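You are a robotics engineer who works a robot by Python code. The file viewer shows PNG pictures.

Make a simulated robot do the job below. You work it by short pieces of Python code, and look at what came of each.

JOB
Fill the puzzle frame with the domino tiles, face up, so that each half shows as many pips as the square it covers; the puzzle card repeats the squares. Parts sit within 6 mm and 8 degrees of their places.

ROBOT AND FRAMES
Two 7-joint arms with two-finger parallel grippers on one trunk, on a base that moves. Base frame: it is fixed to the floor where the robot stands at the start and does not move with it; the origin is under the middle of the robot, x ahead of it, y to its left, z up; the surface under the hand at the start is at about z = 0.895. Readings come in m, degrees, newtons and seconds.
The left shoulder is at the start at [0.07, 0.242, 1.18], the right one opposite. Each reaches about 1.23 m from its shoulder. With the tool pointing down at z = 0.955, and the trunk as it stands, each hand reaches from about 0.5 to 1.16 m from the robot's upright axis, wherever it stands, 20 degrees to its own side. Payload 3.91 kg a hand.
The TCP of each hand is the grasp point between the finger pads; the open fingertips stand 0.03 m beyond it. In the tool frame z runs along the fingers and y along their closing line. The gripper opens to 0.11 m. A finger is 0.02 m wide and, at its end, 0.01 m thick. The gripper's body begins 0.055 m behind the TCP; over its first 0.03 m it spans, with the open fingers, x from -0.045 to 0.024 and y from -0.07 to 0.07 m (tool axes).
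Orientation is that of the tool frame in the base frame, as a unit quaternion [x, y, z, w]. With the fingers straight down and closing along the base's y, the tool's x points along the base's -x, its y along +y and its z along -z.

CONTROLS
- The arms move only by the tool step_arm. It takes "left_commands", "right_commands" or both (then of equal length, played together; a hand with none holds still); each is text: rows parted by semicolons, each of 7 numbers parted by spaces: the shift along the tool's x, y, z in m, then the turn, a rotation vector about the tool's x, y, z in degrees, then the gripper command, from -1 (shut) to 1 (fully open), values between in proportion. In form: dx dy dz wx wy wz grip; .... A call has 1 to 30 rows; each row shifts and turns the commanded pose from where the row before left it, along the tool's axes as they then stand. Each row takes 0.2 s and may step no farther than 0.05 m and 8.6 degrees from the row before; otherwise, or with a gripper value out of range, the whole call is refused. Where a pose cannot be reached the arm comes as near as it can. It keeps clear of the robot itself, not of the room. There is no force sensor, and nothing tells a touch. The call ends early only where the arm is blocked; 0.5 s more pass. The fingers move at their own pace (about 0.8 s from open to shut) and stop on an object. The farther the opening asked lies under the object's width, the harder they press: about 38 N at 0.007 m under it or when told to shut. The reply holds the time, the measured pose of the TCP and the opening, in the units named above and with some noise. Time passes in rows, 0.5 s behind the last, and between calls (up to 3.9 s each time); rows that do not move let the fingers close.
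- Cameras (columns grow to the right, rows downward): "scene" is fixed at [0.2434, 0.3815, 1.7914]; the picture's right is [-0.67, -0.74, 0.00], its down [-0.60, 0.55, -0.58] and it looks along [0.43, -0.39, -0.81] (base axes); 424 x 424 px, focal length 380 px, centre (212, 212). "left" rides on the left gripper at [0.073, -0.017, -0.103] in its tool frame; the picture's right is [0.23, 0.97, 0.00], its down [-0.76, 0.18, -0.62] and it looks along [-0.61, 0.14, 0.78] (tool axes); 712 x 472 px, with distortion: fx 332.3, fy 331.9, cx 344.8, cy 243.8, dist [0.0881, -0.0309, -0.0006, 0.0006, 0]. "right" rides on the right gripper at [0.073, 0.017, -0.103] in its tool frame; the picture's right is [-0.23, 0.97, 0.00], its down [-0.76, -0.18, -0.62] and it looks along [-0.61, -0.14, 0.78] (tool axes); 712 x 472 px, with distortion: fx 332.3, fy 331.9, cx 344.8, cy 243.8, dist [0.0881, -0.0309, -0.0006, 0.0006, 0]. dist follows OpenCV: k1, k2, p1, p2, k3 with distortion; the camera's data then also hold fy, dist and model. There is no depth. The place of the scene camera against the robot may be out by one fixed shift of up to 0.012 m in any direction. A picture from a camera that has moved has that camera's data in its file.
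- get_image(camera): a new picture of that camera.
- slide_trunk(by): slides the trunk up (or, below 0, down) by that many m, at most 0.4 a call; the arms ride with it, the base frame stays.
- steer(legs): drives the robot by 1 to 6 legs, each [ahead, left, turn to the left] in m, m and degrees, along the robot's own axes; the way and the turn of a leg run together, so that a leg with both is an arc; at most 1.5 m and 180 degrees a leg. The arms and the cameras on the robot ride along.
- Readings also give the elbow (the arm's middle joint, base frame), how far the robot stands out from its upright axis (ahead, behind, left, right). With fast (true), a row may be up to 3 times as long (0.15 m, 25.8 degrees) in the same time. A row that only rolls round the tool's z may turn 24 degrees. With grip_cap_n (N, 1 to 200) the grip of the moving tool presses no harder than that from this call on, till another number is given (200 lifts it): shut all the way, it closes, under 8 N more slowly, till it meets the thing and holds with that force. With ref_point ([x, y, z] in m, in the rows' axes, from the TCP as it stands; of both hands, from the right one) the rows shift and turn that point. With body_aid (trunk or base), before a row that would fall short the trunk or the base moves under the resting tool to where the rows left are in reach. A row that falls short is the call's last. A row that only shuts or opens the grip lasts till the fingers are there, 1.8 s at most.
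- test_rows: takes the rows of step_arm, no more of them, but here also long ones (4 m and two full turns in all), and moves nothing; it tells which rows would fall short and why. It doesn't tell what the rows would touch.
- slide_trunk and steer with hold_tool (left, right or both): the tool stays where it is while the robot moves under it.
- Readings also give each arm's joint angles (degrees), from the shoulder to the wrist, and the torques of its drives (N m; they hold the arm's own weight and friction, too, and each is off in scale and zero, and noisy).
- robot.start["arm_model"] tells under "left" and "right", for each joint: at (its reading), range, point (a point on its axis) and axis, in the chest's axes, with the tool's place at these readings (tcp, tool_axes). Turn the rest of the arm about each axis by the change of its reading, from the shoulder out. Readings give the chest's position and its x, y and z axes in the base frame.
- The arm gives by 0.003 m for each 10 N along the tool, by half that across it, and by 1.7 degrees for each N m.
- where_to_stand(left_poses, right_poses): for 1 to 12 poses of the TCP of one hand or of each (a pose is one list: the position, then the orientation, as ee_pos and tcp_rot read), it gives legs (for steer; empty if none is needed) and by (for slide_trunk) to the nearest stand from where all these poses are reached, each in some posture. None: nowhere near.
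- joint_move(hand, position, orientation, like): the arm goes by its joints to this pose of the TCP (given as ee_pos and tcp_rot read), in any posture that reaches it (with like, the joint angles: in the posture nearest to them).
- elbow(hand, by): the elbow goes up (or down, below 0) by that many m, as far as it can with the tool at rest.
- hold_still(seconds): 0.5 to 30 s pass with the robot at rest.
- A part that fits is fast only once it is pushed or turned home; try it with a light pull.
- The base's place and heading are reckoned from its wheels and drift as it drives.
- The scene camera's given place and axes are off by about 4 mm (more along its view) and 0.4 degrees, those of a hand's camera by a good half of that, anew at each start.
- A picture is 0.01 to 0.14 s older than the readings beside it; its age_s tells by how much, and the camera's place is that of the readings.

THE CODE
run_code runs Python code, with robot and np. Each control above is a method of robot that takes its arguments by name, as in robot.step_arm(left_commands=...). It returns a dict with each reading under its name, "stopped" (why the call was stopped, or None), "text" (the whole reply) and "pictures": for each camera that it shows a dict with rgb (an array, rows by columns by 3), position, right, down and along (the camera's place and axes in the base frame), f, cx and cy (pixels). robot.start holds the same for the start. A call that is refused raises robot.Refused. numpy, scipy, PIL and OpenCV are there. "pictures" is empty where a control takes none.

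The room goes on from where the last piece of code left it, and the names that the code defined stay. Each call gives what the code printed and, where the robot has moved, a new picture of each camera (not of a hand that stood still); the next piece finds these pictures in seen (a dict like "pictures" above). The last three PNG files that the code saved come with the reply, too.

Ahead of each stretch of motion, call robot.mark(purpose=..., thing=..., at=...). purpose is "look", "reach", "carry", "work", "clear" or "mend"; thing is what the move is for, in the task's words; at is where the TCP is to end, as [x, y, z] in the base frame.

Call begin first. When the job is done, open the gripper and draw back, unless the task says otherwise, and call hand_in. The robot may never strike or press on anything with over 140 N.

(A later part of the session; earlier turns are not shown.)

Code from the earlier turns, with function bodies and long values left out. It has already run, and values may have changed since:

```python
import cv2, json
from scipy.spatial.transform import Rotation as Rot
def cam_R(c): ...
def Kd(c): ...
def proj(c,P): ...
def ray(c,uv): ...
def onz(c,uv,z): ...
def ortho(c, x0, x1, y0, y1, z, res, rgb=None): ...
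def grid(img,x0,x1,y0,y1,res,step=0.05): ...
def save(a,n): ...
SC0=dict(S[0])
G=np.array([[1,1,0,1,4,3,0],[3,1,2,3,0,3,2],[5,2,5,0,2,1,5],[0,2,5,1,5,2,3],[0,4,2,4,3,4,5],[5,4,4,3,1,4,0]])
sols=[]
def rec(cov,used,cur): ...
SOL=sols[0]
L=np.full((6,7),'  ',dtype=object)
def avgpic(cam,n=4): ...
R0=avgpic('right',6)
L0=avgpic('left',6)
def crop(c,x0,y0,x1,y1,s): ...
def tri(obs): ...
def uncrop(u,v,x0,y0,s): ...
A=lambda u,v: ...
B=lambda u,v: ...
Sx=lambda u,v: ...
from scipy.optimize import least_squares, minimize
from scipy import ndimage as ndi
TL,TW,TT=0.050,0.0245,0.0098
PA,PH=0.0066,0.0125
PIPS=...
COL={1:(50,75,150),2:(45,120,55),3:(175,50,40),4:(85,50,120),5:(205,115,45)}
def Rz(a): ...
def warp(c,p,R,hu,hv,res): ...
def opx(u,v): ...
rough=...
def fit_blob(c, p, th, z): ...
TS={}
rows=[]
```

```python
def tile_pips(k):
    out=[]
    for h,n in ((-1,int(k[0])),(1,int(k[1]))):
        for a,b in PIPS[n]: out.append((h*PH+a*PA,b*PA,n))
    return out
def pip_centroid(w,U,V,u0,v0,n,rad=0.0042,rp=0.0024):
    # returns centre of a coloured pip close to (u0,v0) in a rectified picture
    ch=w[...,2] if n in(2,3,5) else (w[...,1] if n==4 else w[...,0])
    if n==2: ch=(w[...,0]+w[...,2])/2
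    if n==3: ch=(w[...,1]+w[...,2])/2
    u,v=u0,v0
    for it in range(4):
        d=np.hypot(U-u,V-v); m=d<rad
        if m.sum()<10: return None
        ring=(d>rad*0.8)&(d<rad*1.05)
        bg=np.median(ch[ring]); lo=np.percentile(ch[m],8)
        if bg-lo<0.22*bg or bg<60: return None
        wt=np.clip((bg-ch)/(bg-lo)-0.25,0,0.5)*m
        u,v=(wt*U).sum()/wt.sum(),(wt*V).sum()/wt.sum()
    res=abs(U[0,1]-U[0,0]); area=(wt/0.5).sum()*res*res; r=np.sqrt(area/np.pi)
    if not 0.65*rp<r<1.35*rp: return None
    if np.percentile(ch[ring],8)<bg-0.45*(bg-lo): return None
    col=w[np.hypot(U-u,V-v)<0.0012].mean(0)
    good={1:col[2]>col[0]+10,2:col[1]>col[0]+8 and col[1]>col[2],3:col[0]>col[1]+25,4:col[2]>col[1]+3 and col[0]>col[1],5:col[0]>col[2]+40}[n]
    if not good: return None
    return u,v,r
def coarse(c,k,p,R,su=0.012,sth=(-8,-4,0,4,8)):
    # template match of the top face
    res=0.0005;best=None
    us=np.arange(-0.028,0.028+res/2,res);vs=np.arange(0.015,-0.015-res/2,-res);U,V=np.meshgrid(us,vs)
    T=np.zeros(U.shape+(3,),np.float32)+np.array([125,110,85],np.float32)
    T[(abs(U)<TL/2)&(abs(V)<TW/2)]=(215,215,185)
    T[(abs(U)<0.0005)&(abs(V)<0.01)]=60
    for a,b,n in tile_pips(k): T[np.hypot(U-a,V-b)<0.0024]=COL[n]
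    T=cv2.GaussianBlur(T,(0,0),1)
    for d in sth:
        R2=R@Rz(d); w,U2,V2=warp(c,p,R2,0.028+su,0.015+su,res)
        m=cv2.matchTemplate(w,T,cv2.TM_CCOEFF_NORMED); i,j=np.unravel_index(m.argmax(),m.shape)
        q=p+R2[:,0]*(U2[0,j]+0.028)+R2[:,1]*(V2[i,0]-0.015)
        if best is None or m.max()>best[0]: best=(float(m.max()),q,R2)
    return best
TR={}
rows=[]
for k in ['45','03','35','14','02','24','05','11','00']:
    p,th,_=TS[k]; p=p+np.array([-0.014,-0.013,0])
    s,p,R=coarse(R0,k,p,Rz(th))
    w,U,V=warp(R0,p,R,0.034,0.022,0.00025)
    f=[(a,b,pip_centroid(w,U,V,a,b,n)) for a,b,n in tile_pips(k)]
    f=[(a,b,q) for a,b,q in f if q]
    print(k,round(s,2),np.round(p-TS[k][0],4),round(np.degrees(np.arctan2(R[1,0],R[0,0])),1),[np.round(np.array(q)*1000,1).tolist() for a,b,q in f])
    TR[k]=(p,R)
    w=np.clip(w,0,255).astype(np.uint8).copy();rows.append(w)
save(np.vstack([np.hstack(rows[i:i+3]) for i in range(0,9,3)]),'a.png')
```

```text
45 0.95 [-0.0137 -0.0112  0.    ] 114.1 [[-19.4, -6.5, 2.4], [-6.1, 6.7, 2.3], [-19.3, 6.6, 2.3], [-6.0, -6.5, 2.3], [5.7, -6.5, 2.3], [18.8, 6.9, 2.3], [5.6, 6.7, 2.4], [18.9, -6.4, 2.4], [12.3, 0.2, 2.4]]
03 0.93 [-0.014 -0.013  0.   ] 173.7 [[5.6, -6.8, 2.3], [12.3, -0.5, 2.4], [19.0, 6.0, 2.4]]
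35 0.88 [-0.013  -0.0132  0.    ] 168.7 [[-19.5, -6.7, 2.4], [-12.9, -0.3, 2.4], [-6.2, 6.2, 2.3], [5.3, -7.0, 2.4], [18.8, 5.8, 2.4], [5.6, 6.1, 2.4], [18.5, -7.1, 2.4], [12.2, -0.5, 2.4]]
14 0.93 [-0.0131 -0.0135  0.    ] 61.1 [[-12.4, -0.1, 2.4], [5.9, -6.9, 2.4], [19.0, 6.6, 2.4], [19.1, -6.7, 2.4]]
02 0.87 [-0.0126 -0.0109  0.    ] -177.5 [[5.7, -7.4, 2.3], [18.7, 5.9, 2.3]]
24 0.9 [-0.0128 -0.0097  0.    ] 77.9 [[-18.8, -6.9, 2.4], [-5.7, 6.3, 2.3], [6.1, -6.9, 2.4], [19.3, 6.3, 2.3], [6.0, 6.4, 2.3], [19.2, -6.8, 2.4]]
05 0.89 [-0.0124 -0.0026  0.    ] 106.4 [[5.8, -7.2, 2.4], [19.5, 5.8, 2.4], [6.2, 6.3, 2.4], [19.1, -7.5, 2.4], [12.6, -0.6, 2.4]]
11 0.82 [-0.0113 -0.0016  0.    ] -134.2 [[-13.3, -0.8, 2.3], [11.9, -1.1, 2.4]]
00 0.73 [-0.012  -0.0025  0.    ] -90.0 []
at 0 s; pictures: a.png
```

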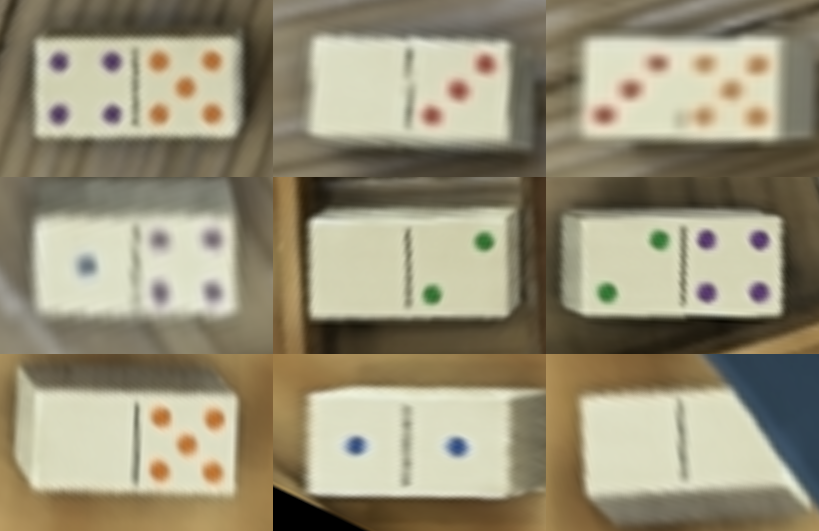

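```python
def pose(r,h='right'): return np.array(r[h+'_ee_pos'],float),Rot.from_quat(r[h+'_tcp_rot']).as_matrix()
pR,RR=pose(robot.start)
print(robot.start['right_ee_pos'],robot.start['right_tcp_rot'])
print('cam in tool',RR.T@(R0['position']-pR),'\n',cam_R(R0)@RR)
pL,RL=pose(robot.start,'left')
print('cam in tool',RL.T@(L0['position']-pL),'\n',cam_R(L0)@RL)
pts=np.array([[sx*0.01,sy*y,z] for sx in(-1,1) for sy in(-1,1) for y in (0.055,0.065) for z in (0.03,)])
uv=proj(R0,pR+pts@RR.T); print(np.c_[pts,uv].round(3))
def mark_pts(img,uv,x0,y0,s,col=(255,0,0),r=3):
    img=np.clip(img,0,255).astype(np.uint8).copy()
    for u,v in uv: cv2.circle(img,(int(round((u-x0+0.5)*s-0.5)),int(round((v-y0+0.5)*s-0.5))),r,col,-1)
    return img
a=mark_pts(crop(R0,170,180,260,270,8),uv,170,180,8); b=mark_pts(crop(R0,455,125,545,215,8),uv,455,125,8)
save(np.hstack([a,b]),'a.png')
```

```text
[0.5052, -0.3963, 1.1862] [0.0, 1.0, 0.0, -0.002]
cam in tool [ 0.07600699  0.0154     -0.10159679] 
 [[-0.22652065  0.97400517 -0.00152491]
 [-0.76057063 -0.17786059 -0.62441807]
 [-0.60845765 -0.14028379  0.78108882]]
cam in tool [ 0.07390589 -0.01639411 -0.10288539] 
 [[ 0.2279641   0.97366761  0.00193915]
 [-0.76156228  0.17954424 -0.62272527]
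 [-0.60667559  0.14048222  0.78243816]]
[[-1.00000e-02 -5.50000e-02  3.00000e-02  2.44823e+02  2.35199e+02]
 [-1.00000e-02 -6.50000e-02  3.00000e-02  2.25742e+02  2.38824e+02]
 [-1.00000e-02  5.50000e-02  3.00000e-02  4.75313e+02  1.90151e+02]
 [-1.00000e-02  6.50000e-02  3.00000e-02  4.99471e+02  1.85309e+02]
 [ 1.00000e-02 -5.50000e-02  3.00000e-02  2.26464e+02  2.01054e+02]
 [ 1.00000e-02 -6.50000e-02  3.00000e-02  2.05878e+02  2.05181e+02]
 [ 1.00000e-02  5.50000e-02  3.00000e-02  4.76326e+02  1.47675e+02]
 [ 1.00000e-02  6.50000e-02  3.00000e-02  5.02792e+02  1.41708e+02]]
at 0 s; pictures: a.png
```

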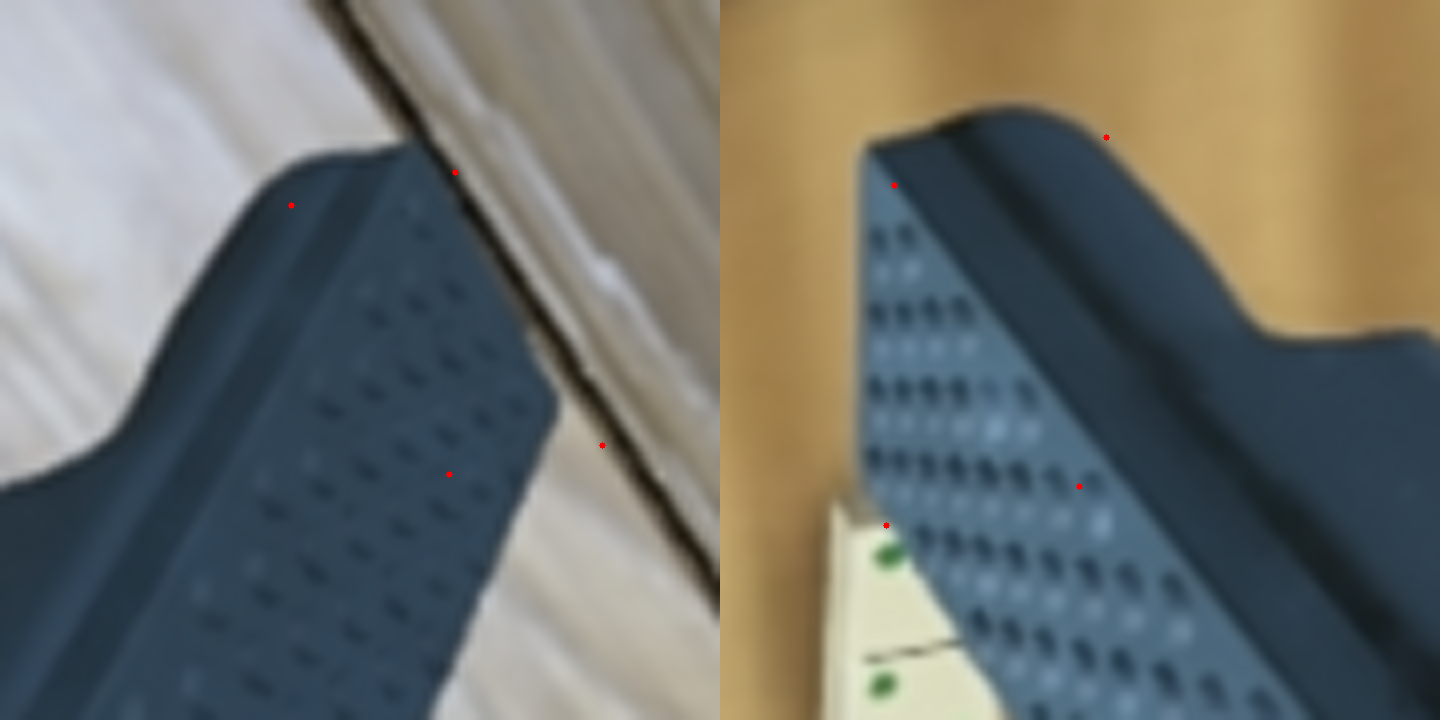

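```python
FT=np.array([[0.01,-0.055,0.03],[-0.01,-0.055,0.03],[0.01,0.055,0.03],[-0.01,0.055,0.03]])
FU=np.array([uncrop(414,141,170,180,8),uncrop(561,402,170,180,8),uncrop(145,146,455,125,8),uncrop(140,490,455,125,8)])
GIV_t=RR.T@(R0['position']-pR); GIV_R=cam_R(R0)@RR
def mkcam(t,Rc,p=np.zeros(3),R=np.eye(3),base=None):
    c=dict(base if base is not None else R0); c['position']=p+R@t; M=Rc@R.T; c['right'],c['down'],c['along']=M; return c
NOM_R=cam_R(dict(right=[-0.23,0.97,0],down=[-0.76,-0.18,-0.62],along=[-0.61,-0.14,0.78]))
for nm,Rc in (('given',GIV_R),('nom',NOM_R)):
    r=least_squares(lambda t:(proj(mkcam(t,Rc),FT)-FU).ravel(),GIV_t); print(nm,r.x.round(4),r.fun.round(2))
def Rdown(psi):
    a=np.radians(psi); return np.array([[-np.cos(a),-np.sin(a),0],[-np.sin(a),np.cos(a),0],[0,0,-1.]]).T
def yaw_of(R): return np.degrees(np.arctan2(-R[1,0],-R[0,0]))
def rows_from(p,R,seq):
    out=[]
    for q,Q,g in seq:
        d=R.T@(q-p); w=Rot.from_matrix(R.T@Q).as_rotvec(degrees=True)
        out.append('%.5f %.5f %.5f %.3f %.3f %.3f %.4f'%(*d,*w,g)); p,R=q,Q
    return '; '.join(out)
p0=np.array([0.5052,-0.3963,1.1862])
seq=[(p0+(np.array([0.613,-0.134,0.985])-p0)*s,Rdown(106*s),0) for s in np.linspace(0,1,5)[1:]]
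seq+=[(np.array([0.613,-0.134,0.94]),Rdown(106),0),(np.array([0.56,0.2,0.98]),Rdown(30),0),(np.array([0.56,0.2,0.94]),Rdown(-32),0),(np.array([0.72,0.27,0.94]),Rdown(58),0),(np.array([1.01,-0.12,0.94]),Rdown(12),0)]
r=robot.test_rows(right_commands=rows_from(p0,Rdown(0),seq)); print(r['text'])
```

```text
given [ 0.0735  0.0168 -0.1019] [-0.08 -0.6   0.48  1.53 -0.12 -0.5  -0.23 -0.24]
nom [ 0.0734  0.017  -0.102 ] [-0.05 -0.23  0.59  1.85 -0.26 -0.83 -0.22 -0.53]
every row is in reach
at 0 s; pictures: scene
```

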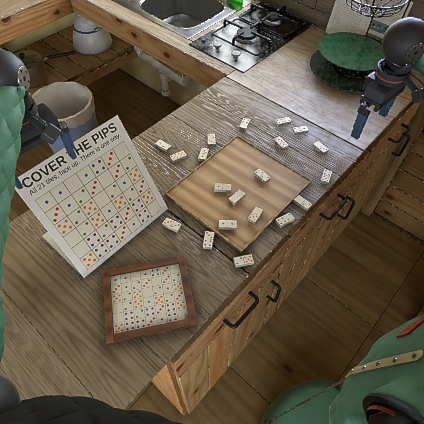

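```python
MT=np.array([0.0735,0.0168,-0.102]); MR=GIV_R.copy()
CMD=dict(p=np.array([0.5052,-0.3963,1.1862]),R=Rdown(0),psi=0.,g=1.)
def gcmd(w): return float(np.clip(2*w/0.11-1,-1,1))
def bez(P,t):
    P=np.array(P,float);t=t[:,None]
    return (1-t)**3*P[0]+3*(1-t)**2*t*P[1]+3*(1-t)*t**2*P[2]+t**3*P[3]
def sample(P,psi,vmax=0.047,wmax=8.3,v0=0.25,v1=0.2,acc=0.3):
    # indices along a dense path, with ramped speed (1 = row limit)
    e=np.maximum(np.linalg.norm(np.diff(P,axis=0),axis=1)/vmax,np.abs(np.diff(psi))/wmax); E=np.r_[0,np.cumsum(e)]
    n=1
    while True:
        k=np.arange(n); st=np.minimum(1,np.minimum(v0+acc*k,v1+acc*(n-1-k)))
        if st.sum()>=E[-1]: break
        n+=1
    s=np.cumsum(st)*E[-1]/st.sum()
    return np.stack([np.interp(s,E,P[:,i]) for i in range(3)],1),np.interp(s,E,psi)
def arc(p0,psi0,p1,psi1,a=0.06,b=0.05,**kw):
    t=np.linspace(0,1,400);up=np.array([0,0,1.])
    P=bez([p0,p0+up*a,p1+up*b,p1],t); ps=psi0+(psi1-psi0)*(3*t**2-2*t**3)
    return sample(P,ps,**kw)
LOG=[]
def play(seq,**kw):
    # seq: (p, psi or R, g)
    s=[(np.array(p,float),(Rdown(a) if np.isscalar(a) else a),g) for p,a,g in seq]
    r=robot.step_arm(right_commands=rows_from(CMD['p'],CMD['R'],s),**kw)
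    CMD.update(p=s[-1][0],R=s[-1][1],g=s[-1][2])
    if np.isscalar(seq[-1][1]): CMD['psi']=float(seq[-1][1])
    p,R=pose(r); LOG.append((dict(CMD),{k:v for k,v in r.items() if k!='pictures'}))
    print('t',r['time'],'rows',len(s),'stopped',r['stopped'],'err mm',np.round((p-CMD['p'])*1000,1),'rot',Rot.from_matrix(R@CMD['R'].T).as_rotvec(degrees=True).round(2),'open',r['right_opening'],'j',r['right_joint angles'])
    return r
R0c=mkcam(MT,MR,pR,RR,R0)
p=onz(R0c,proj(R0,TR['05'][0]),0.912)[0]; print(p)
tgt=np.array([p[0],p[1],0.977])
robot.mark(purpose='reach',thing='domino tile 0-5',at=[p[0],p[1],0.937])
P,ps=arc(CMD['p'],0,tgt,106.,a=-0.02,b=0.09)
gs=np.interp(np.arange(1,len(P)+1),[0,len(P)*0.7],[1,gcmd(0.040)])
r=play(list(zip(P,ps,gs)))
print(r['text']); print(r['pictures'].keys())
```

```text
[ 0.61228716 -0.13700464  0.912     ]
t 4.5 rows 16 stopped None err mm [-2.9 -0.3  1.1] rot [-0.16 -0.02  0.01] open 0.0401 j [75.3, 46.4, -73.6, 126.2, 84.4, -100.5, -28.1]
time: 4.5
left_ee_pos: [0.8519, 0.2775, 1.2365]
left_tcp_rot: [0.0, 1.0, 0.001, -0.001]
left_opening: 0.1101
left_joint angles: [93.2, 41.1, -66.3, 86.1, 90.4, -115.6, 45.5]
left_joint torques: [44.04, -1.11, 18.92, 3.02, 0.15, 0.11, 0.15]
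left_elbow: [0.4989, 0.5694, 1.2169]
right_ee_pos: [0.6094, -0.1373, 0.9781]
right_tcp_rot: [0.799, -0.602, 0.001, 0.001]
right_opening: 0.0401
right_joint angles: [75.3, 46.4, -73.6, 126.2, 84.4, -100.5, -28.1]
right_joint torques: [26.9, 3.35, 16.43, 2.8, 0.3, -0.18, 0.04]
right_elbow: [0.4599, -0.6088, 1.0872]
right joints allow a turn about the tool's z of: [200.0, -140.0]
trunk travel left (down, up): [-0.625, 0.315]
robot x, y, heading: [0.0001, 0.0001, -0.3]
stands out: [0.92, 0.27, 0.669, 0.697]
chest position: [0.0116, 0.0008, 1.177]
chest axes: [[0.9999, 0.0, -0.01], [0.0, 1.0, -0.0002], [0.01, 0.0002, 0.9999]]
dict_keys([])
at 4 s; pictures: scene, right
```

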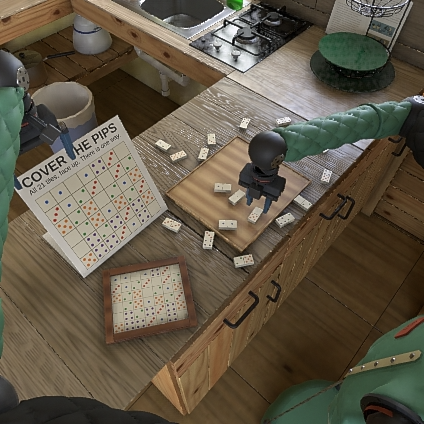

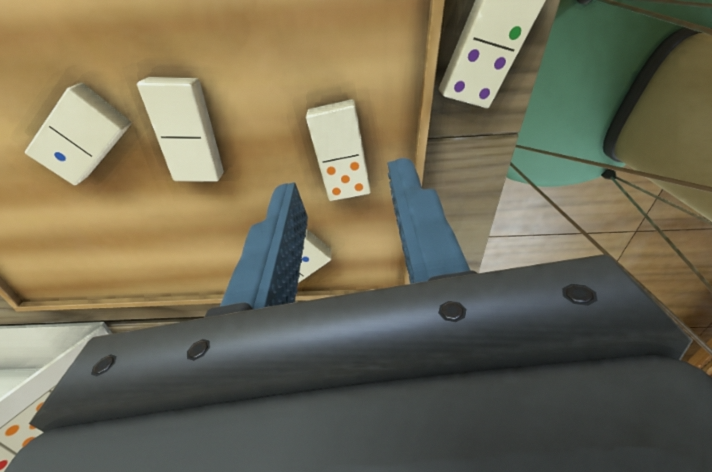

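```python
def tool_of(c):
    R=cam_R(c).T@GIV_R; return c['position']-R@GIV_t,R
def fix(c):
    p,R=tool_of(c); d=mkcam(MT,MR,p,R,c); d['tp']=p; d['tR']=R; return d
print(tool_of(seen['right'])[0],seen['right']['age_s'])
ps=[robot.get_image(camera='right') for i in range(4)]
for q in ps: print(q['text'],tool_of(q['pictures']['right'])[0].round(4),q['pictures']['right']['along'])
V1raw=avgpic('right',3); V1=fix(V1raw); R0c=fix(R0)
print(Rot.from_matrix(V1['tR']@CMD['R'].T).as_rotvec(degrees=True))
def find_pips(c,k,p,R,**kw):
    w,U,V=warp(c,p,R,0.031,0.018,0.0002); out={}
    for i,(a,b,n) in enumerate(tile_pips(k)):
        q=pip_centroid(w,U,V,a,b,n,**kw)
        if q: out[i]=proj(c,p+R[:,0]*q[0]+R[:,1]*q[1])
    return out
for k,z in (('05',0.912),('24',0.905)):
    p=onz(R0c,proj(R0,TR[k][0]),z)[0]
    s,p0_,R0_=coarse(R0c,k,p,TR[k][1],su=0.004); f0=find_pips(R0c,k,p0_,R0_)
    s1,p1,R1=coarse(V1,k,p,TR[k][1]); f1=find_pips(V1,k,p1,R1)
    print(k,s,s1,p0_,p1)
    for i in f0:
        if i in f1: print(i,*tri([(R0c,f0[i]),(V1,f1[i])]))
save(crop(V1,260,70,460,260,6),'a.png')
```

```text
[ 0.60526509 -0.13482366  0.98083378] 0.04
taken [ 0.6053 -0.1348  0.9808] [-0.0305  0.621  -0.7832]
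taken [ 0.6053 -0.1348  0.9808] [-0.0305  0.621  -0.7832]
taken [ 0.6053 -0.1348  0.9808] [-0.0305  0.621  -0.7832]
taken [ 0.6053 -0.1348  0.9808] [-0.0305  0.621  -0.7832]
pos sd [0. 0. 0.] [0. 0. 0.]
[-0.18657784 -0.17430809 -0.00187996]
05 0.8945428729057312 0.894110381603241 [ 0.61228716 -0.13700464  0.912     ] [ 0.60813917 -0.13353417  0.912     ]
0 [ 0.61343549 -0.13205883  0.91959207] [0.0023, 0.0023]
1 [ 0.59782541 -0.12314485  0.91986586] [0.0021, 0.0021]
2 [ 0.60116391 -0.13499023  0.91901473] [0.0022, 0.0022]
3 [ 0.61002507 -0.12024705  0.92042485] [0.0021, 0.0021]
4 [ 0.60557043 -0.1276341   0.91977844] [0.0022, 0.0022]
24 0.8966915011405945 0.5708329677581787 [ 0.54656583 -0.18980224  0.905     ] [ 0.54111866 -0.18658847  0.905     ]
1 [ 0.53684544 -0.19410327  0.9100092 ] [0.0025, 0.0025]
2 [ 0.55196031 -0.18552711  0.91032171] [0.0025, 0.0025]
3 [ 0.54203587 -0.17037238  0.91091321] [0.0023, 0.0023]
4 [ 0.5392402  -0.18286033  0.9103372 ] [0.0024, 0.0024]
5 [ 0.55462012 -0.17300314  0.91069489] [0.0024, 0.0024]
at 4 s; pictures: a.png
```

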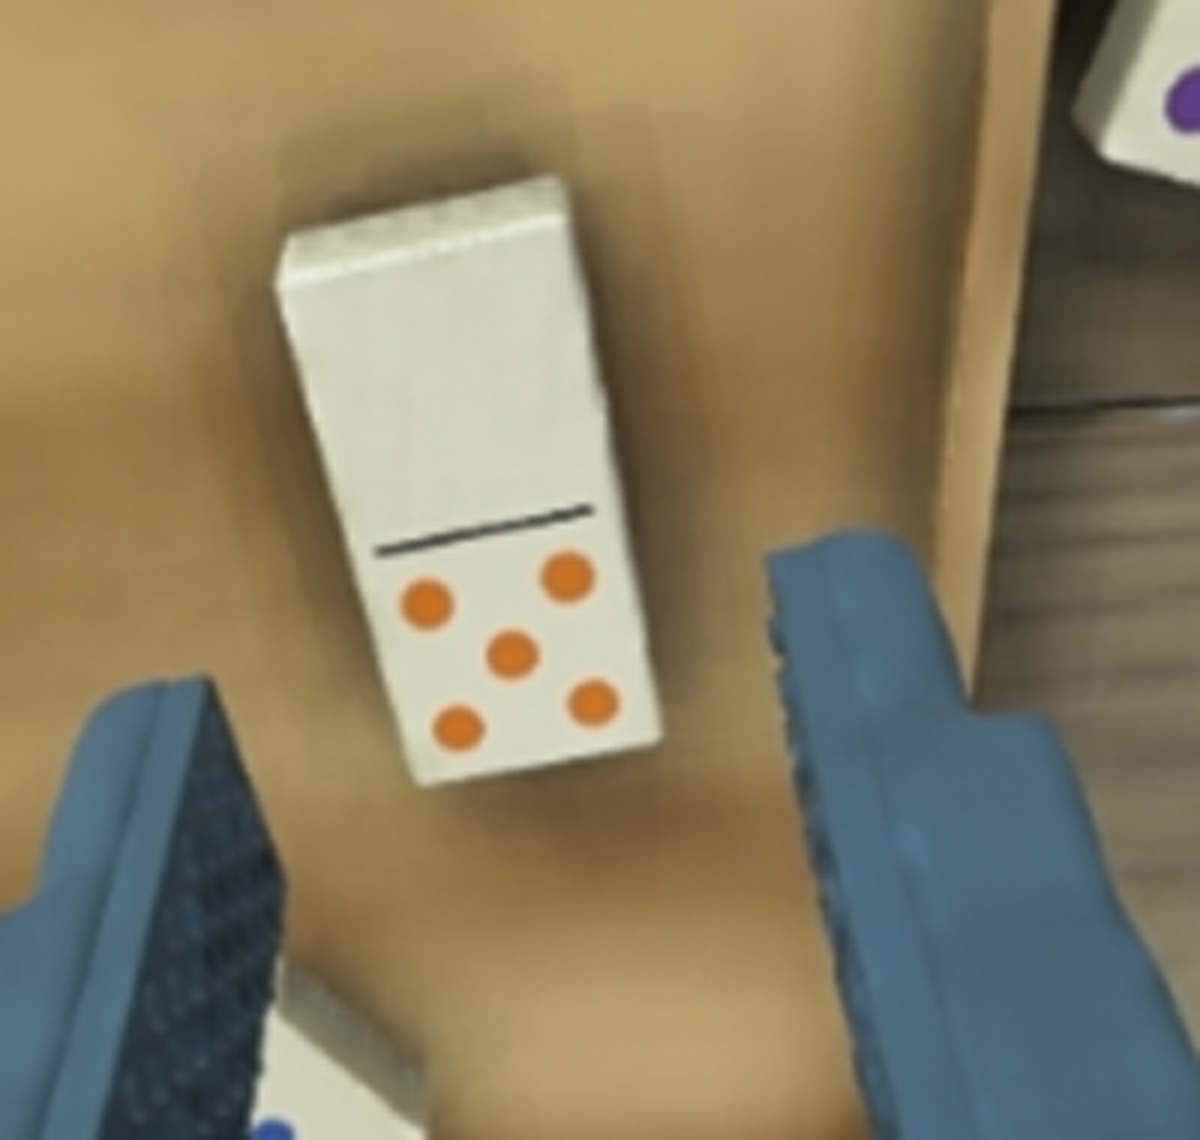

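```python
def camat(c,p,R): 
    d=mkcam(MT,MR,p,R,c); d['tp']=np.array(p); d['tR']=R; return d
MR=cam_R(dict(right=[-0.227,0.974,0],down=[-0.7622,-0.1777,-0.6225],along=[-0.6063,-0.1413,0.7826]))
print(cam_R(R0)@Rdown(0),'\n',cam_R(V1raw)@CMD['R'],'\n',cam_R(L0)@Rdown(0))
print(Rdown(0).T@(R0['position']-p0), CMD['R'].T@(V1raw['position']-CMD['p']))
for nm,(ca,cb) in {'cmd':(camat(R0,p0,Rdown(0)),camat(V1raw,CMD['p'],CMD['R'])),'given':(R0,V1raw),'read':(camat(R0,*pose(robot.start)),camat(V1raw,*pose(LOG[-1][1])))}.items():
  for k,z in (('05',0.912),('24',0.905)):
    p=onz(ca,proj(R0,TR[k][0]),z)[0]
    s,p0_,R0_=coarse(ca,k,p,TR[k][1],su=0.004); f0=find_pips(ca,k,p0_,R0_)
    s1,p1,R1=coarse(cb,k,p,TR[k][1]); f1=find_pips(cb,k,p1,R1)
    T=[tri([(ca,f0[i]),(cb,f1[i])]) for i in f0 if i in f1]
    print(nm,k,np.mean([t[0] for t in T],0).round(4),np.mean([t[1][0] for t in T]).round(4))
```

```text
[[-2.26524941e-01  9.74005168e-01 -6.18816126e-04]
 [-7.63062205e-01 -1.77860592e-01 -6.21370808e-01]
 [-6.05328442e-01 -1.40283791e-01  7.83516391e-01]] 
 [[-0.22655296  0.97399791  0.0013483 ]
 [-0.76303772 -0.17662271 -0.62175385]
 [-0.60534881 -0.14188898  0.78321155]] 
 [[ 2.27965573e-01  9.73669082e-01 -4.64118274e-04]
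 [-7.62806560e-01  1.78299959e-01 -6.21558748e-01]
 [-6.05109783e-01  1.42048029e-01  7.83367416e-01]]
[ 0.0756  0.0154 -0.1019] [ 0.07157069  0.02175757 -0.1057    ]
cmd 05 [ 0.6118 -0.1227  0.9071] 0.0004
cmd 24 [ 0.5486 -0.18    0.9016] 0.0004
given 05 [ 0.6072 -0.1243  0.9108] 0.0013
given 24 [ 0.5444 -0.1812  0.905 ] 0.0012
read 05 [ 0.6091 -0.1245  0.91  ] 0.0
read 24 [ 0.5465 -0.1811  0.9042] 0.0001
at 4 s; pictures: none, as the robot has not moved
```

```python
V1=camat(V1raw,CMD['p'],CMD['R'])
s,p1,R1=coarse(V1,'05',np.array([0.615,-0.134,0.908]),TR['05'][1],sth=np.arange(-3,3.1,0.5))
print(s,p1,np.degrees(np.arctan2(R1[1,0],R1[0,0])))
w,U,V=warp(V1,p1,R1,0.036,0.018,0.0001)
for a,b,n in tile_pips('05'): print(np.round(np.array(pip_centroid(w,U,V,a,b,n))*1000,2))
save(cv2.resize(w,None,fx=2,fy=2),'a.png')
g=w[...,2]
def peaks(pr,xs,thr=1.0):
    d=ndi.gaussian_filter1d(pr,1.5,order=1)
    return [(round(xs[i]*1000,2),round(float(d[i]),1)) for i in range(1,len(d)-1) if abs(d[i])>thr and abs(d[i])>=abs(d[i-1]) and abs(d[i])>abs(d[i+1])]
for u0 in (-0.02,-0.01,0.005,0.02):
    m=abs(U[0]-u0)<0.002; print('u',u0,peaks(g[:,m].mean(1),V[:,0],2))
for v0 in (-0.009,0.0,0.009):
    m=abs(V[:,0]-v0)<0.0015; print('v',v0,peaks(g[m].mean(0),U[0],1.5))
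```

```text
0.9069864749908447 [ 0.61503079 -0.13606132  0.908     ] 104.89197281164395
[ 6.19 -6.83  2.41]
[19.49  6.41  2.42]
[6.23 6.46 2.43]
[19.48 -6.9   2.42]
[12.87 -0.17  2.43]
u -0.02 [(np.float64(12.7), 9.4), (np.float64(-12.5), -15.7)]
u -0.01 [(np.float64(12.7), 11.2), (np.float64(-12.5), -14.4)]
u 0.005 [(np.float64(12.3), 10.4), (np.float64(8.7), -7.5), (np.float64(4.2), 7.1), (np.float64(-4.5), -7.5), (np.float64(-9.0), 7.1), (np.float64(-12.6), -12.3)]
u 0.02 [(np.float64(12.4), 9.5), (np.float64(8.6), -9.7), (np.float64(4.2), 9.1), (np.float64(-4.5), -9.1), (np.float64(-9.2), 9.2), (np.float64(-12.5), -7.6)]
v -0.009 [(np.float64(-27.8), 9.7), (np.float64(-26.1), 1.6), (np.float64(-25.1), 4.5), (np.float64(-23.8), -3.5), (np.float64(-0.2), -13.1), (np.float64(0.8), 12.2), (np.float64(4.4), -4.7), (np.float64(8.1), 4.2), (np.float64(17.8), -4.8), (np.float64(21.4), 4.0), (np.float64(21.7), 4.1), (np.float64(24.9), -10.2)]
v 0.0 [(np.float64(-27.8), 11.7), (np.float64(-25.1), 4.2), (np.float64(-23.9), -2.5), (np.float64(-0.2), -13.7), (np.float64(0.8), 14.8), (np.float64(10.5), -10.4), (np.float64(15.1), 10.0), (np.float64(25.1), -12.6)]
v 0.009 [(np.float64(-27.8), 11.3), (np.float64(-25.1), 5.6), (np.float64(-24.0), -3.2), (np.float64(-0.2), -12.8), (np.float64(0.8), 13.6), (np.float64(4.4), -4.1), (np.float64(8.0), 4.1), (np.float64(17.6), -3.6), (np.float64(17.9), -3.5), (np.float64(21.3), 3.9), (np.float64(25.0), -10.3)]
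at 4 s; pictures: a.png
```

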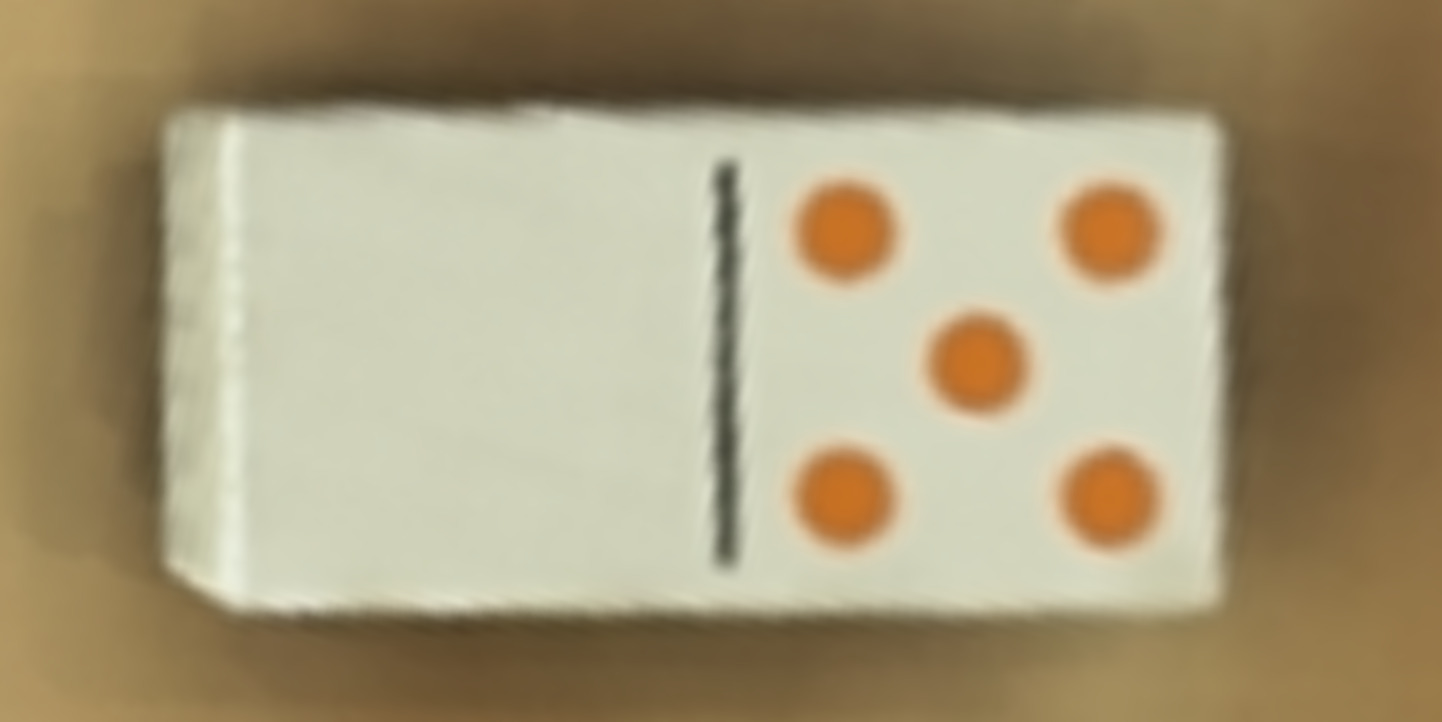

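```python
TL,TW,TT,CH=0.050,0.025,0.011,0.0005
PA,PH=0.006625,0.0125
def sil(cl,ax,sg,t=None):
    # apparent outline coordinate on the top plane; cl = camera in tile axes
    t=TT if t is None else t
    h=(TL/2,TW/2)[ax]; a=cl[ax]*sg; H=cl[2]
    return max(a+(e-a)*H/(H+d) for e,d in ((h-CH,0),(h,CH),(h,t-CH),(h-CH,t)))
def finger_mask(c,opening,grow=4):
    m=np.zeros((472,712),np.uint8); c0=mkcam(MT,MR)
    for sg in(-1,1):
        for (z0,z1,th) in ((0.0305,0.0,0.0105),(0.008,-0.06,0.016)):
            P=np.array([[x,sg*(opening/2+y),z] for x in(-0.0105,0.0105) for y in(0,th) for z in(z0,z1)])
            cv2.fillConvexPoly(m,cv2.convexHull(proj(c0,P).astype(np.int32)),1)
    cv2.fillPoly(m,[np.array([[0,472],[0,440],[80,338],[600,250],[650,243],[712,330],[712,472]])],1)
    return cv2.dilate(m,np.ones((2*grow+1,2*grow+1),np.uint8))
def vis(mask,uv):
    u,v=int(round(uv[0])),int(round(uv[1]))
    return 4<=u<708 and 4<=v<468 and not(mask is not None and mask[v,u])
def subpk(d,xs,lo,hi):
    idx=np.where((xs>=lo)&(xs<=hi))[0]; i=idx[np.argmax(d[idx])]
    if i in(idx[0],idx[-1]): return None
    den=d[i-1]-2*d[i]+d[i+1]; return xs[i]+(xs[1]-xs[0])*0.5*(d[i-1]-d[i+1])/den,d[i]
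def tile_obs(c,k,p,R,mask=None,edges=True,win=0.0015):
    res=0.0002; w,U,V=warp(c,p,R,0.038,0.024,res); obs=[]
    px=lambda u,v:proj(c,p+R[:,0]*u+R[:,1]*v)
    for a,b,n in tile_pips(k):
        if not all(vis(mask,px(a+du,b+dv)) for du,dv in((0,.002),(0,-.002),(.002,0),(-.002,0))): continue
        q=pip_centroid(w,U,V,a,b,n)
        if q: obs.append(('p',(a,b),px(q[0],q[1])))
    us=U[0];vs=V[:,0];g=w.mean(2);gb=w[...,2]
    for v0 in(-0.0075,-0.0025,0.0025,0.0075):
        if not vis(mask,px(0,v0)): continue
        pr=g[abs(vs-v0)<0.002].mean(0); d=ndi.gaussian_filter1d(pr,2,order=2)
        q=subpk(d,us,-win,win)
        if q and q[1]>1.5: obs.append(('l',0,px(q[0],v0)))
    if edges:
        cl=R.T@(c['position']-p)
        for ax,sg in((0,1),(0,-1),(1,1),(1,-1)):
            e=sil(cl,ax,sg)
            for s0 in((-0.0065,0.0,0.0065) if ax==0 else(-0.019,-0.0125,-0.004,0.004,0.0125,0.019)):
                f=lambda x:(px(sg*x,s0) if ax==0 else px(s0,sg*x))
                if not(vis(mask,f(e)) and vis(mask,f(e+0.001))): continue
                if ax==0: pr=gb[abs(vs-s0)<0.002].mean(0); xs=us*sg
                else: pr=gb[:,abs(us-s0)<0.002].mean(1); xs=vs*sg
                o=np.argsort(xs);xs=xs[o];pr=pr[o]
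                q=subpk(-ndi.gaussian_filter1d(pr,1.2,order=1),xs,e-win,e+win)
                if q and q[1]>3: obs.append(('e',(ax,sg),f(q[0])))
    return obs
def tile_res(c,obs,p,R,t=None):
    cl=R.T@(c['position']-p); D=ray(c,[o[2] for o in obs])@R; Q=cl+D*(-cl[2]/D[:,2])[:,None]; r=[]
    for o,q in zip(obs,Q):
        if o[0]=='p': r+=[(q[0]-o[1][0]),(q[1]-o[1][1])]
        elif o[0]=='l': r.append(q[0]*0.8)
        else: r.append((q[o[1][0]]*o[1][1]-sil(cl,*o[1],t))*0.35)
    return np.array(r)*1000
def azi(R): return float(np.degrees(np.arctan2(R[1,0],R[0,0])))
def fit_tile(c,k,p,R,mask=None,freez=False,edges=True,tilt=False,it=3):
    for i in range(it):
        obs=tile_obs(c,k,p,R,mask,edges,win=0.0018 if i==0 else 0.0009)
        if len(obs)<3: return None
        def un(x): return p+np.array([x[0],x[1],x[3] if freez else 0])*1e-3,R@Rot.from_rotvec([x[4]*tilt,x[5]*tilt,x[2]],degrees=True).as_matrix()
        s=least_squares(lambda x:np.r_[tile_res(c,obs,*un(x)),x*0.004],np.zeros(6),loss='soft_l1',f_scale=0.08)
        p,R=un(s.x)
    r=tile_res(c,obs,p,R)
    return dict(p=p,R=R,th=azi(R),rms=float(np.sqrt((r**2).mean())),n=[sum(o[0]==t for o in obs) for t in'ple'],obs=obs,r=r)
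def show(f): return 'None' if f is None else '%s th %.2f rms %.3f n %s'%(np.round(f['p']*1000,2),f['th'],f['rms'],f['n'])
mk=finger_mask(V1,0.04)
for TT in (0.009,0.010,0.011,0.012,0.013):
    f=fit_tile(V1,'05',p1,R1,mk,freez=True); print(TT,show(f)); print(np.round(f['r'][14:]/0.35,2))
TT=0.011
R0n=camat(R0,p0,Rdown(0)); mk0=finger_mask(R0n,0.11)
for k in TR:
    s,p,R=coarse(R0n,k,TR[k][0],TR[k][1],su=0.006); print(k,show(fit_tile(R0n,k,p,R,mk0,freez=True)))
for k in ('00','01','24'):
    s,p,R=coarse(V1,k,TS[k][0]+[-0.011,-0.004,0.003],Rz(TS[k][1]),su=0.012); print(k,show(fit_tile(V1,k,p,R,mk,freez=True)))
```

```text
0.009 [ 615.13 -136.1   908.78] th 104.71 rms 0.080 n [5, 4, 18]
[-0.11 -0.03 -0.11  0.6   0.66  0.62  0.02 -0.27 -0.26 -0.32 -0.15 -0.23
 -0.07 -0.03 -0.1  -0.07 -0.06 -0.21]
0.01 [ 615.13 -136.06  908.7 ] th 104.71 rms 0.061 n [5, 4, 18]
[-0.1  -0.03 -0.1   0.36  0.41  0.38 -0.   -0.29 -0.28 -0.35 -0.17 -0.26
 -0.07 -0.03 -0.1  -0.07 -0.06 -0.2 ]
0.011 [ 615.13 -135.96  908.51] th 104.72 rms 0.049 n [5, 4, 18]
[-0.09 -0.01 -0.09  0.15  0.2   0.16 -0.01 -0.3  -0.29 -0.37 -0.18 -0.27
 -0.06 -0.02 -0.09 -0.06 -0.04 -0.19]
0.012 [ 615.13 -135.75  908.11] th 104.74 rms 0.046 n [5, 4, 18]
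[-0.06  0.02 -0.05 -0.02  0.04 -0.   -0.   -0.29 -0.28 -0.36 -0.18 -0.28
 -0.04 -0.01 -0.07 -0.04 -0.02 -0.16]
0.013 [ 615.13 -135.52  907.67] th 104.76 rms 0.053 n [5, 4, 18]
[-0.03  0.05 -0.03 -0.17 -0.12 -0.16  0.02 -0.27 -0.27 -0.36 -0.18 -0.28
 -0.02  0.01 -0.05 -0.01  0.01 -0.13]
45 [ 568.32 -408.95  905.29] th 114.40 rms 0.046 n [9, 4, 12]
03 [ 658.51 -497.71  905.98] th 172.25 rms 0.106 n [3, 3, 16]
35 [ 761.33 -417.03  905.69] th 167.83 rms 0.109 n [8, 0, 17]
14 [ 757.41 -514.21  906.82] th 61.14 rms 0.117 n [4, 2, 16]
02 [ 551.9  -275.37  905.22] th -177.15 rms 0.052 n [2, 4, 18]
24 [ 546.94 -190.2   904.94] th 77.98 rms 0.069 n [6, 4, 17]
05 [ 614.09 -135.55  908.91] th 104.75 rms 0.087 n [5, 4, 12]
11 [642.85 -54.5  910.37] th -135.00 rms 0.040 n [2, 4, 13]
00 [ 695.29 -142.49  909.77] th -86.72 rms 0.116 n [0, 3, 8]
00 [ 696.74 -142.47  908.7 ] th -86.96 rms 0.030 n [0, 4, 18]
01 [ 751.6  -136.3   908.85] th 42.59 rms 0.063 n [1, 4, 17]
24 [ 548.8  -189.54  902.68] th 78.16 rms 0.032 n [5, 4, 12]
at 4 s; pictures: none, as the robot has not moved
```

```python
TT=0.0117; TW=0.0247
f=fit_tile(V1,'05',p1,R1,mk,freez=True); print(show(f))
GD=0.005
def descend(p1,psi1,g_open,n=None):
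    p0_,ps0=CMD['p'],CMD['psi']; seq=[]
    for sh,sz in((0.6,0.25),(0.95,0.6),(1,0.87),(1,1)):
        p=p0_+(p1-p0_)*np.array([sh,sh,sz]); seq.append((p,ps0+(psi1-ps0)*sh,g_open))
    return seq
gp=np.array([f['p'][0],f['p'][1],0.9085-GD+0.03]); gpsi=f['th']
robot.mark(purpose='reach',thing='domino tile 0-5',at=gp.round(4).tolist())
seq=descend(gp,gpsi,gcmd(0.036))
seq+=[(gp,gpsi,gcmd(0.020))]*2
r=play(seq)
print(r['left_ee_pos'])
def snap(n=2):
    ps=[robot.get_image(camera='right')['pictures']['right'] for i in range(n)]
    c=dict(ps[-1]); c['rgb']=np.mean([p['rgb'].astype(np.float32) for p in ps],0)
    d=camat(c,CMD['p'].copy(),CMD['R'].copy()); d['given']={k:c[k] for k in('position','right','down','along')}; d['open']=LOG[-1][1]['right_opening']; return d
V2=snap()
print('given-cmd',((V2['given']['position']-V2['position'])*1000).round(1))
f2=fit_tile(V2,'05',f['p'],f['R'],finger_mask(V2,V2['open']),freez=True); print(show(f2))
save(crop(V2,260,130,460,300,6),'a.png')
```

```text
[ 615.15 -135.94  908.49] th 104.78 rms 0.032 n [5, 4, 18]
t 6.2 rows 6 stopped None err mm [-1.9 -0.5  2.5] rot [-0.18  0.14  0.17] open 0.0199 j [72.3, 46.3, -75.4, 125.4, 80.5, -98.3, -28.2]
[0.852, 0.2776, 1.2364]
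given-cmd [-3.5  0.7  4. ]
None
at 6 s; pictures: scene, right, a.png
```

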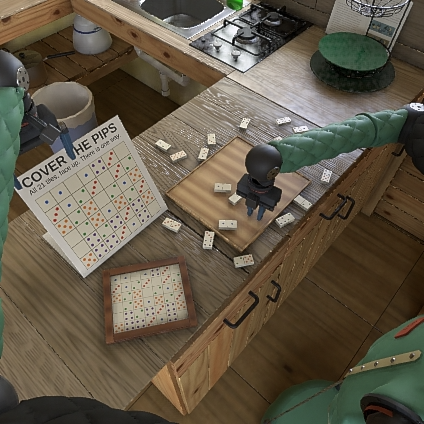

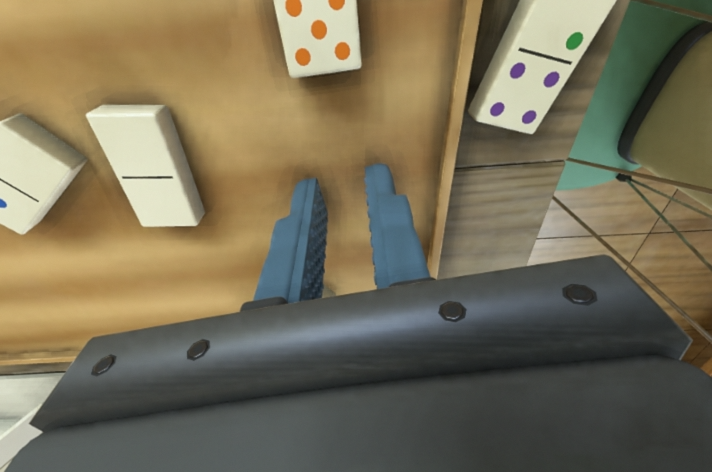

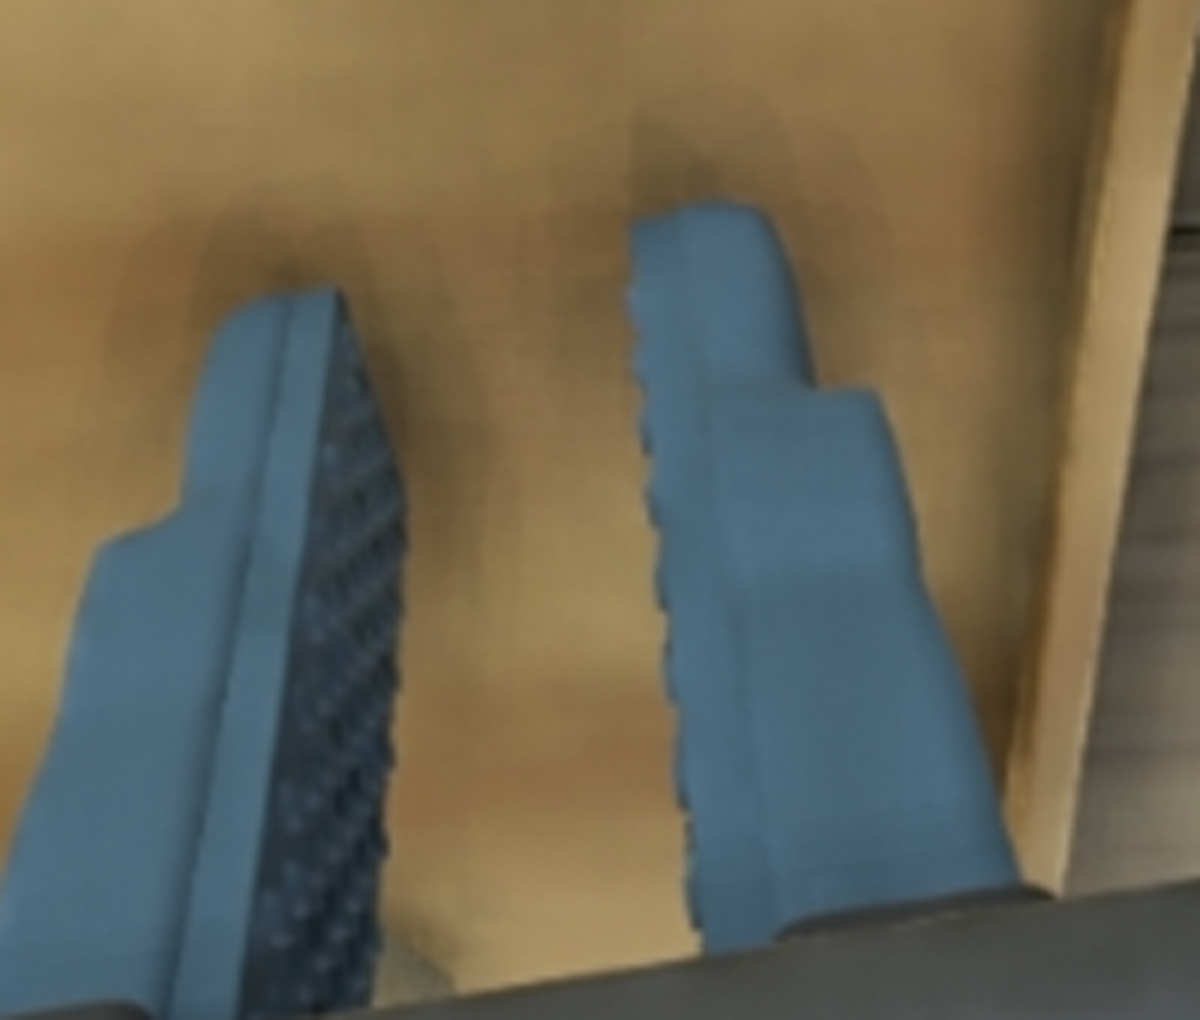

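```python
mk2=finger_mask(V2,0.02)
for k in ('00','01','24'):
    s,p,R=coarse(V1,k,TS[k][0]+[-0.011,-0.004,0.003],Rz(TS[k][1]),su=0.012); fa=fit_tile(V1,k,p,R,mk,freez=True); print(k,show(fa))
    s,p,R=coarse(V2,k,fa['p'],fa['R'],su=0.008); fb=fit_tile(V2,k,p,R,mk2,freez=True); print(k,show(fb))
q=onz(V2,[(318,29)],0.9085)[0]; pp=q-Rz(104)[:,0]*0.0125
f05=fit_tile(V2,'05',pp,Rz(101),mk2,freez=True); print(show(f05))
print(LOG[-1][1]['text'])
FT2=np.array([[x,sg*0.00995,0.03] for sg in(-1,1) for x in(0.01,-0.01)])
save(mark_pts(crop(V2,290,150,410,250,10),proj(mkcam(MT,MR),FT2),290,150,10),'a.png')
o=ortho(V2,0.55,0.72,-0.24,-0.05,0.9085,0.0002); o1=ortho(V1,0.55,0.72,-0.24,-0.05,0.9085,0.0002)
save(np.hstack([o1,o]),'b.png')
```

```text
00 [ 697.   -142.35  908.46] th -86.94 rms 0.040 n [0, 4, 18]
00 [ 696.79 -143.18  908.79] th -87.22 rms 0.054 n [0, 4, 17]
01 [ 751.94 -136.17  908.51] th 42.78 rms 0.060 n [1, 4, 17]
01 None
24 [ 548.81 -189.55  902.78] th 78.13 rms 0.026 n [5, 4, 12]
24 [ 548.45 -189.67  902.14] th 77.96 rms 0.031 n [5, 4, 12]
[ 627.56 -209.11  908.44] th 99.02 rms 0.030 n [3, 0, 7]
time: 6.2
left_ee_pos: [0.852, 0.2776, 1.2364]
left_tcp_rot: [0.0, 1.0, 0.001, -0.001]
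left_opening: 0.1101
left_joint angles: [93.2, 41.1, -66.3, 86.1, 90.4, -115.6, 45.5]
left_joint torques: [43.85, -2.14, 19.72, 2.96, 0.09, -0.06, 0.13]
left_elbow: [0.4989, 0.5694, 1.2169]
right_ee_pos: [0.6133, -0.1364, 0.936]
right_tcp_rot: [0.793, -0.609, 0.0, 0.002]
right_opening: 0.0199
right_joint angles: [72.3, 46.3, -75.4, 125.4, 80.5, -98.3, -28.2]
right_joint torques: [25.99, 3.89, 17.11, 3.79, 0.22, -0.13, -0.03]
right_elbow: [0.4518, -0.6083, 1.0668]
right joints allow a turn about the tool's z of: [200.0, -140.0]
trunk travel left (down, up): [-0.625, 0.315]
robot x, y, heading: [0.0001, 0.0001, -0.3]
stands out: [0.92, 0.27, 0.669, 0.695]
chest position: [0.0117, 0.0008, 1.177]
chest axes: [[0.9999, 0.0, -0.0101], [0.0, 1.0, -0.0003], [0.0101, 0.0003, 0.9999]]
at 6 s; pictures: a.png, b.png
```

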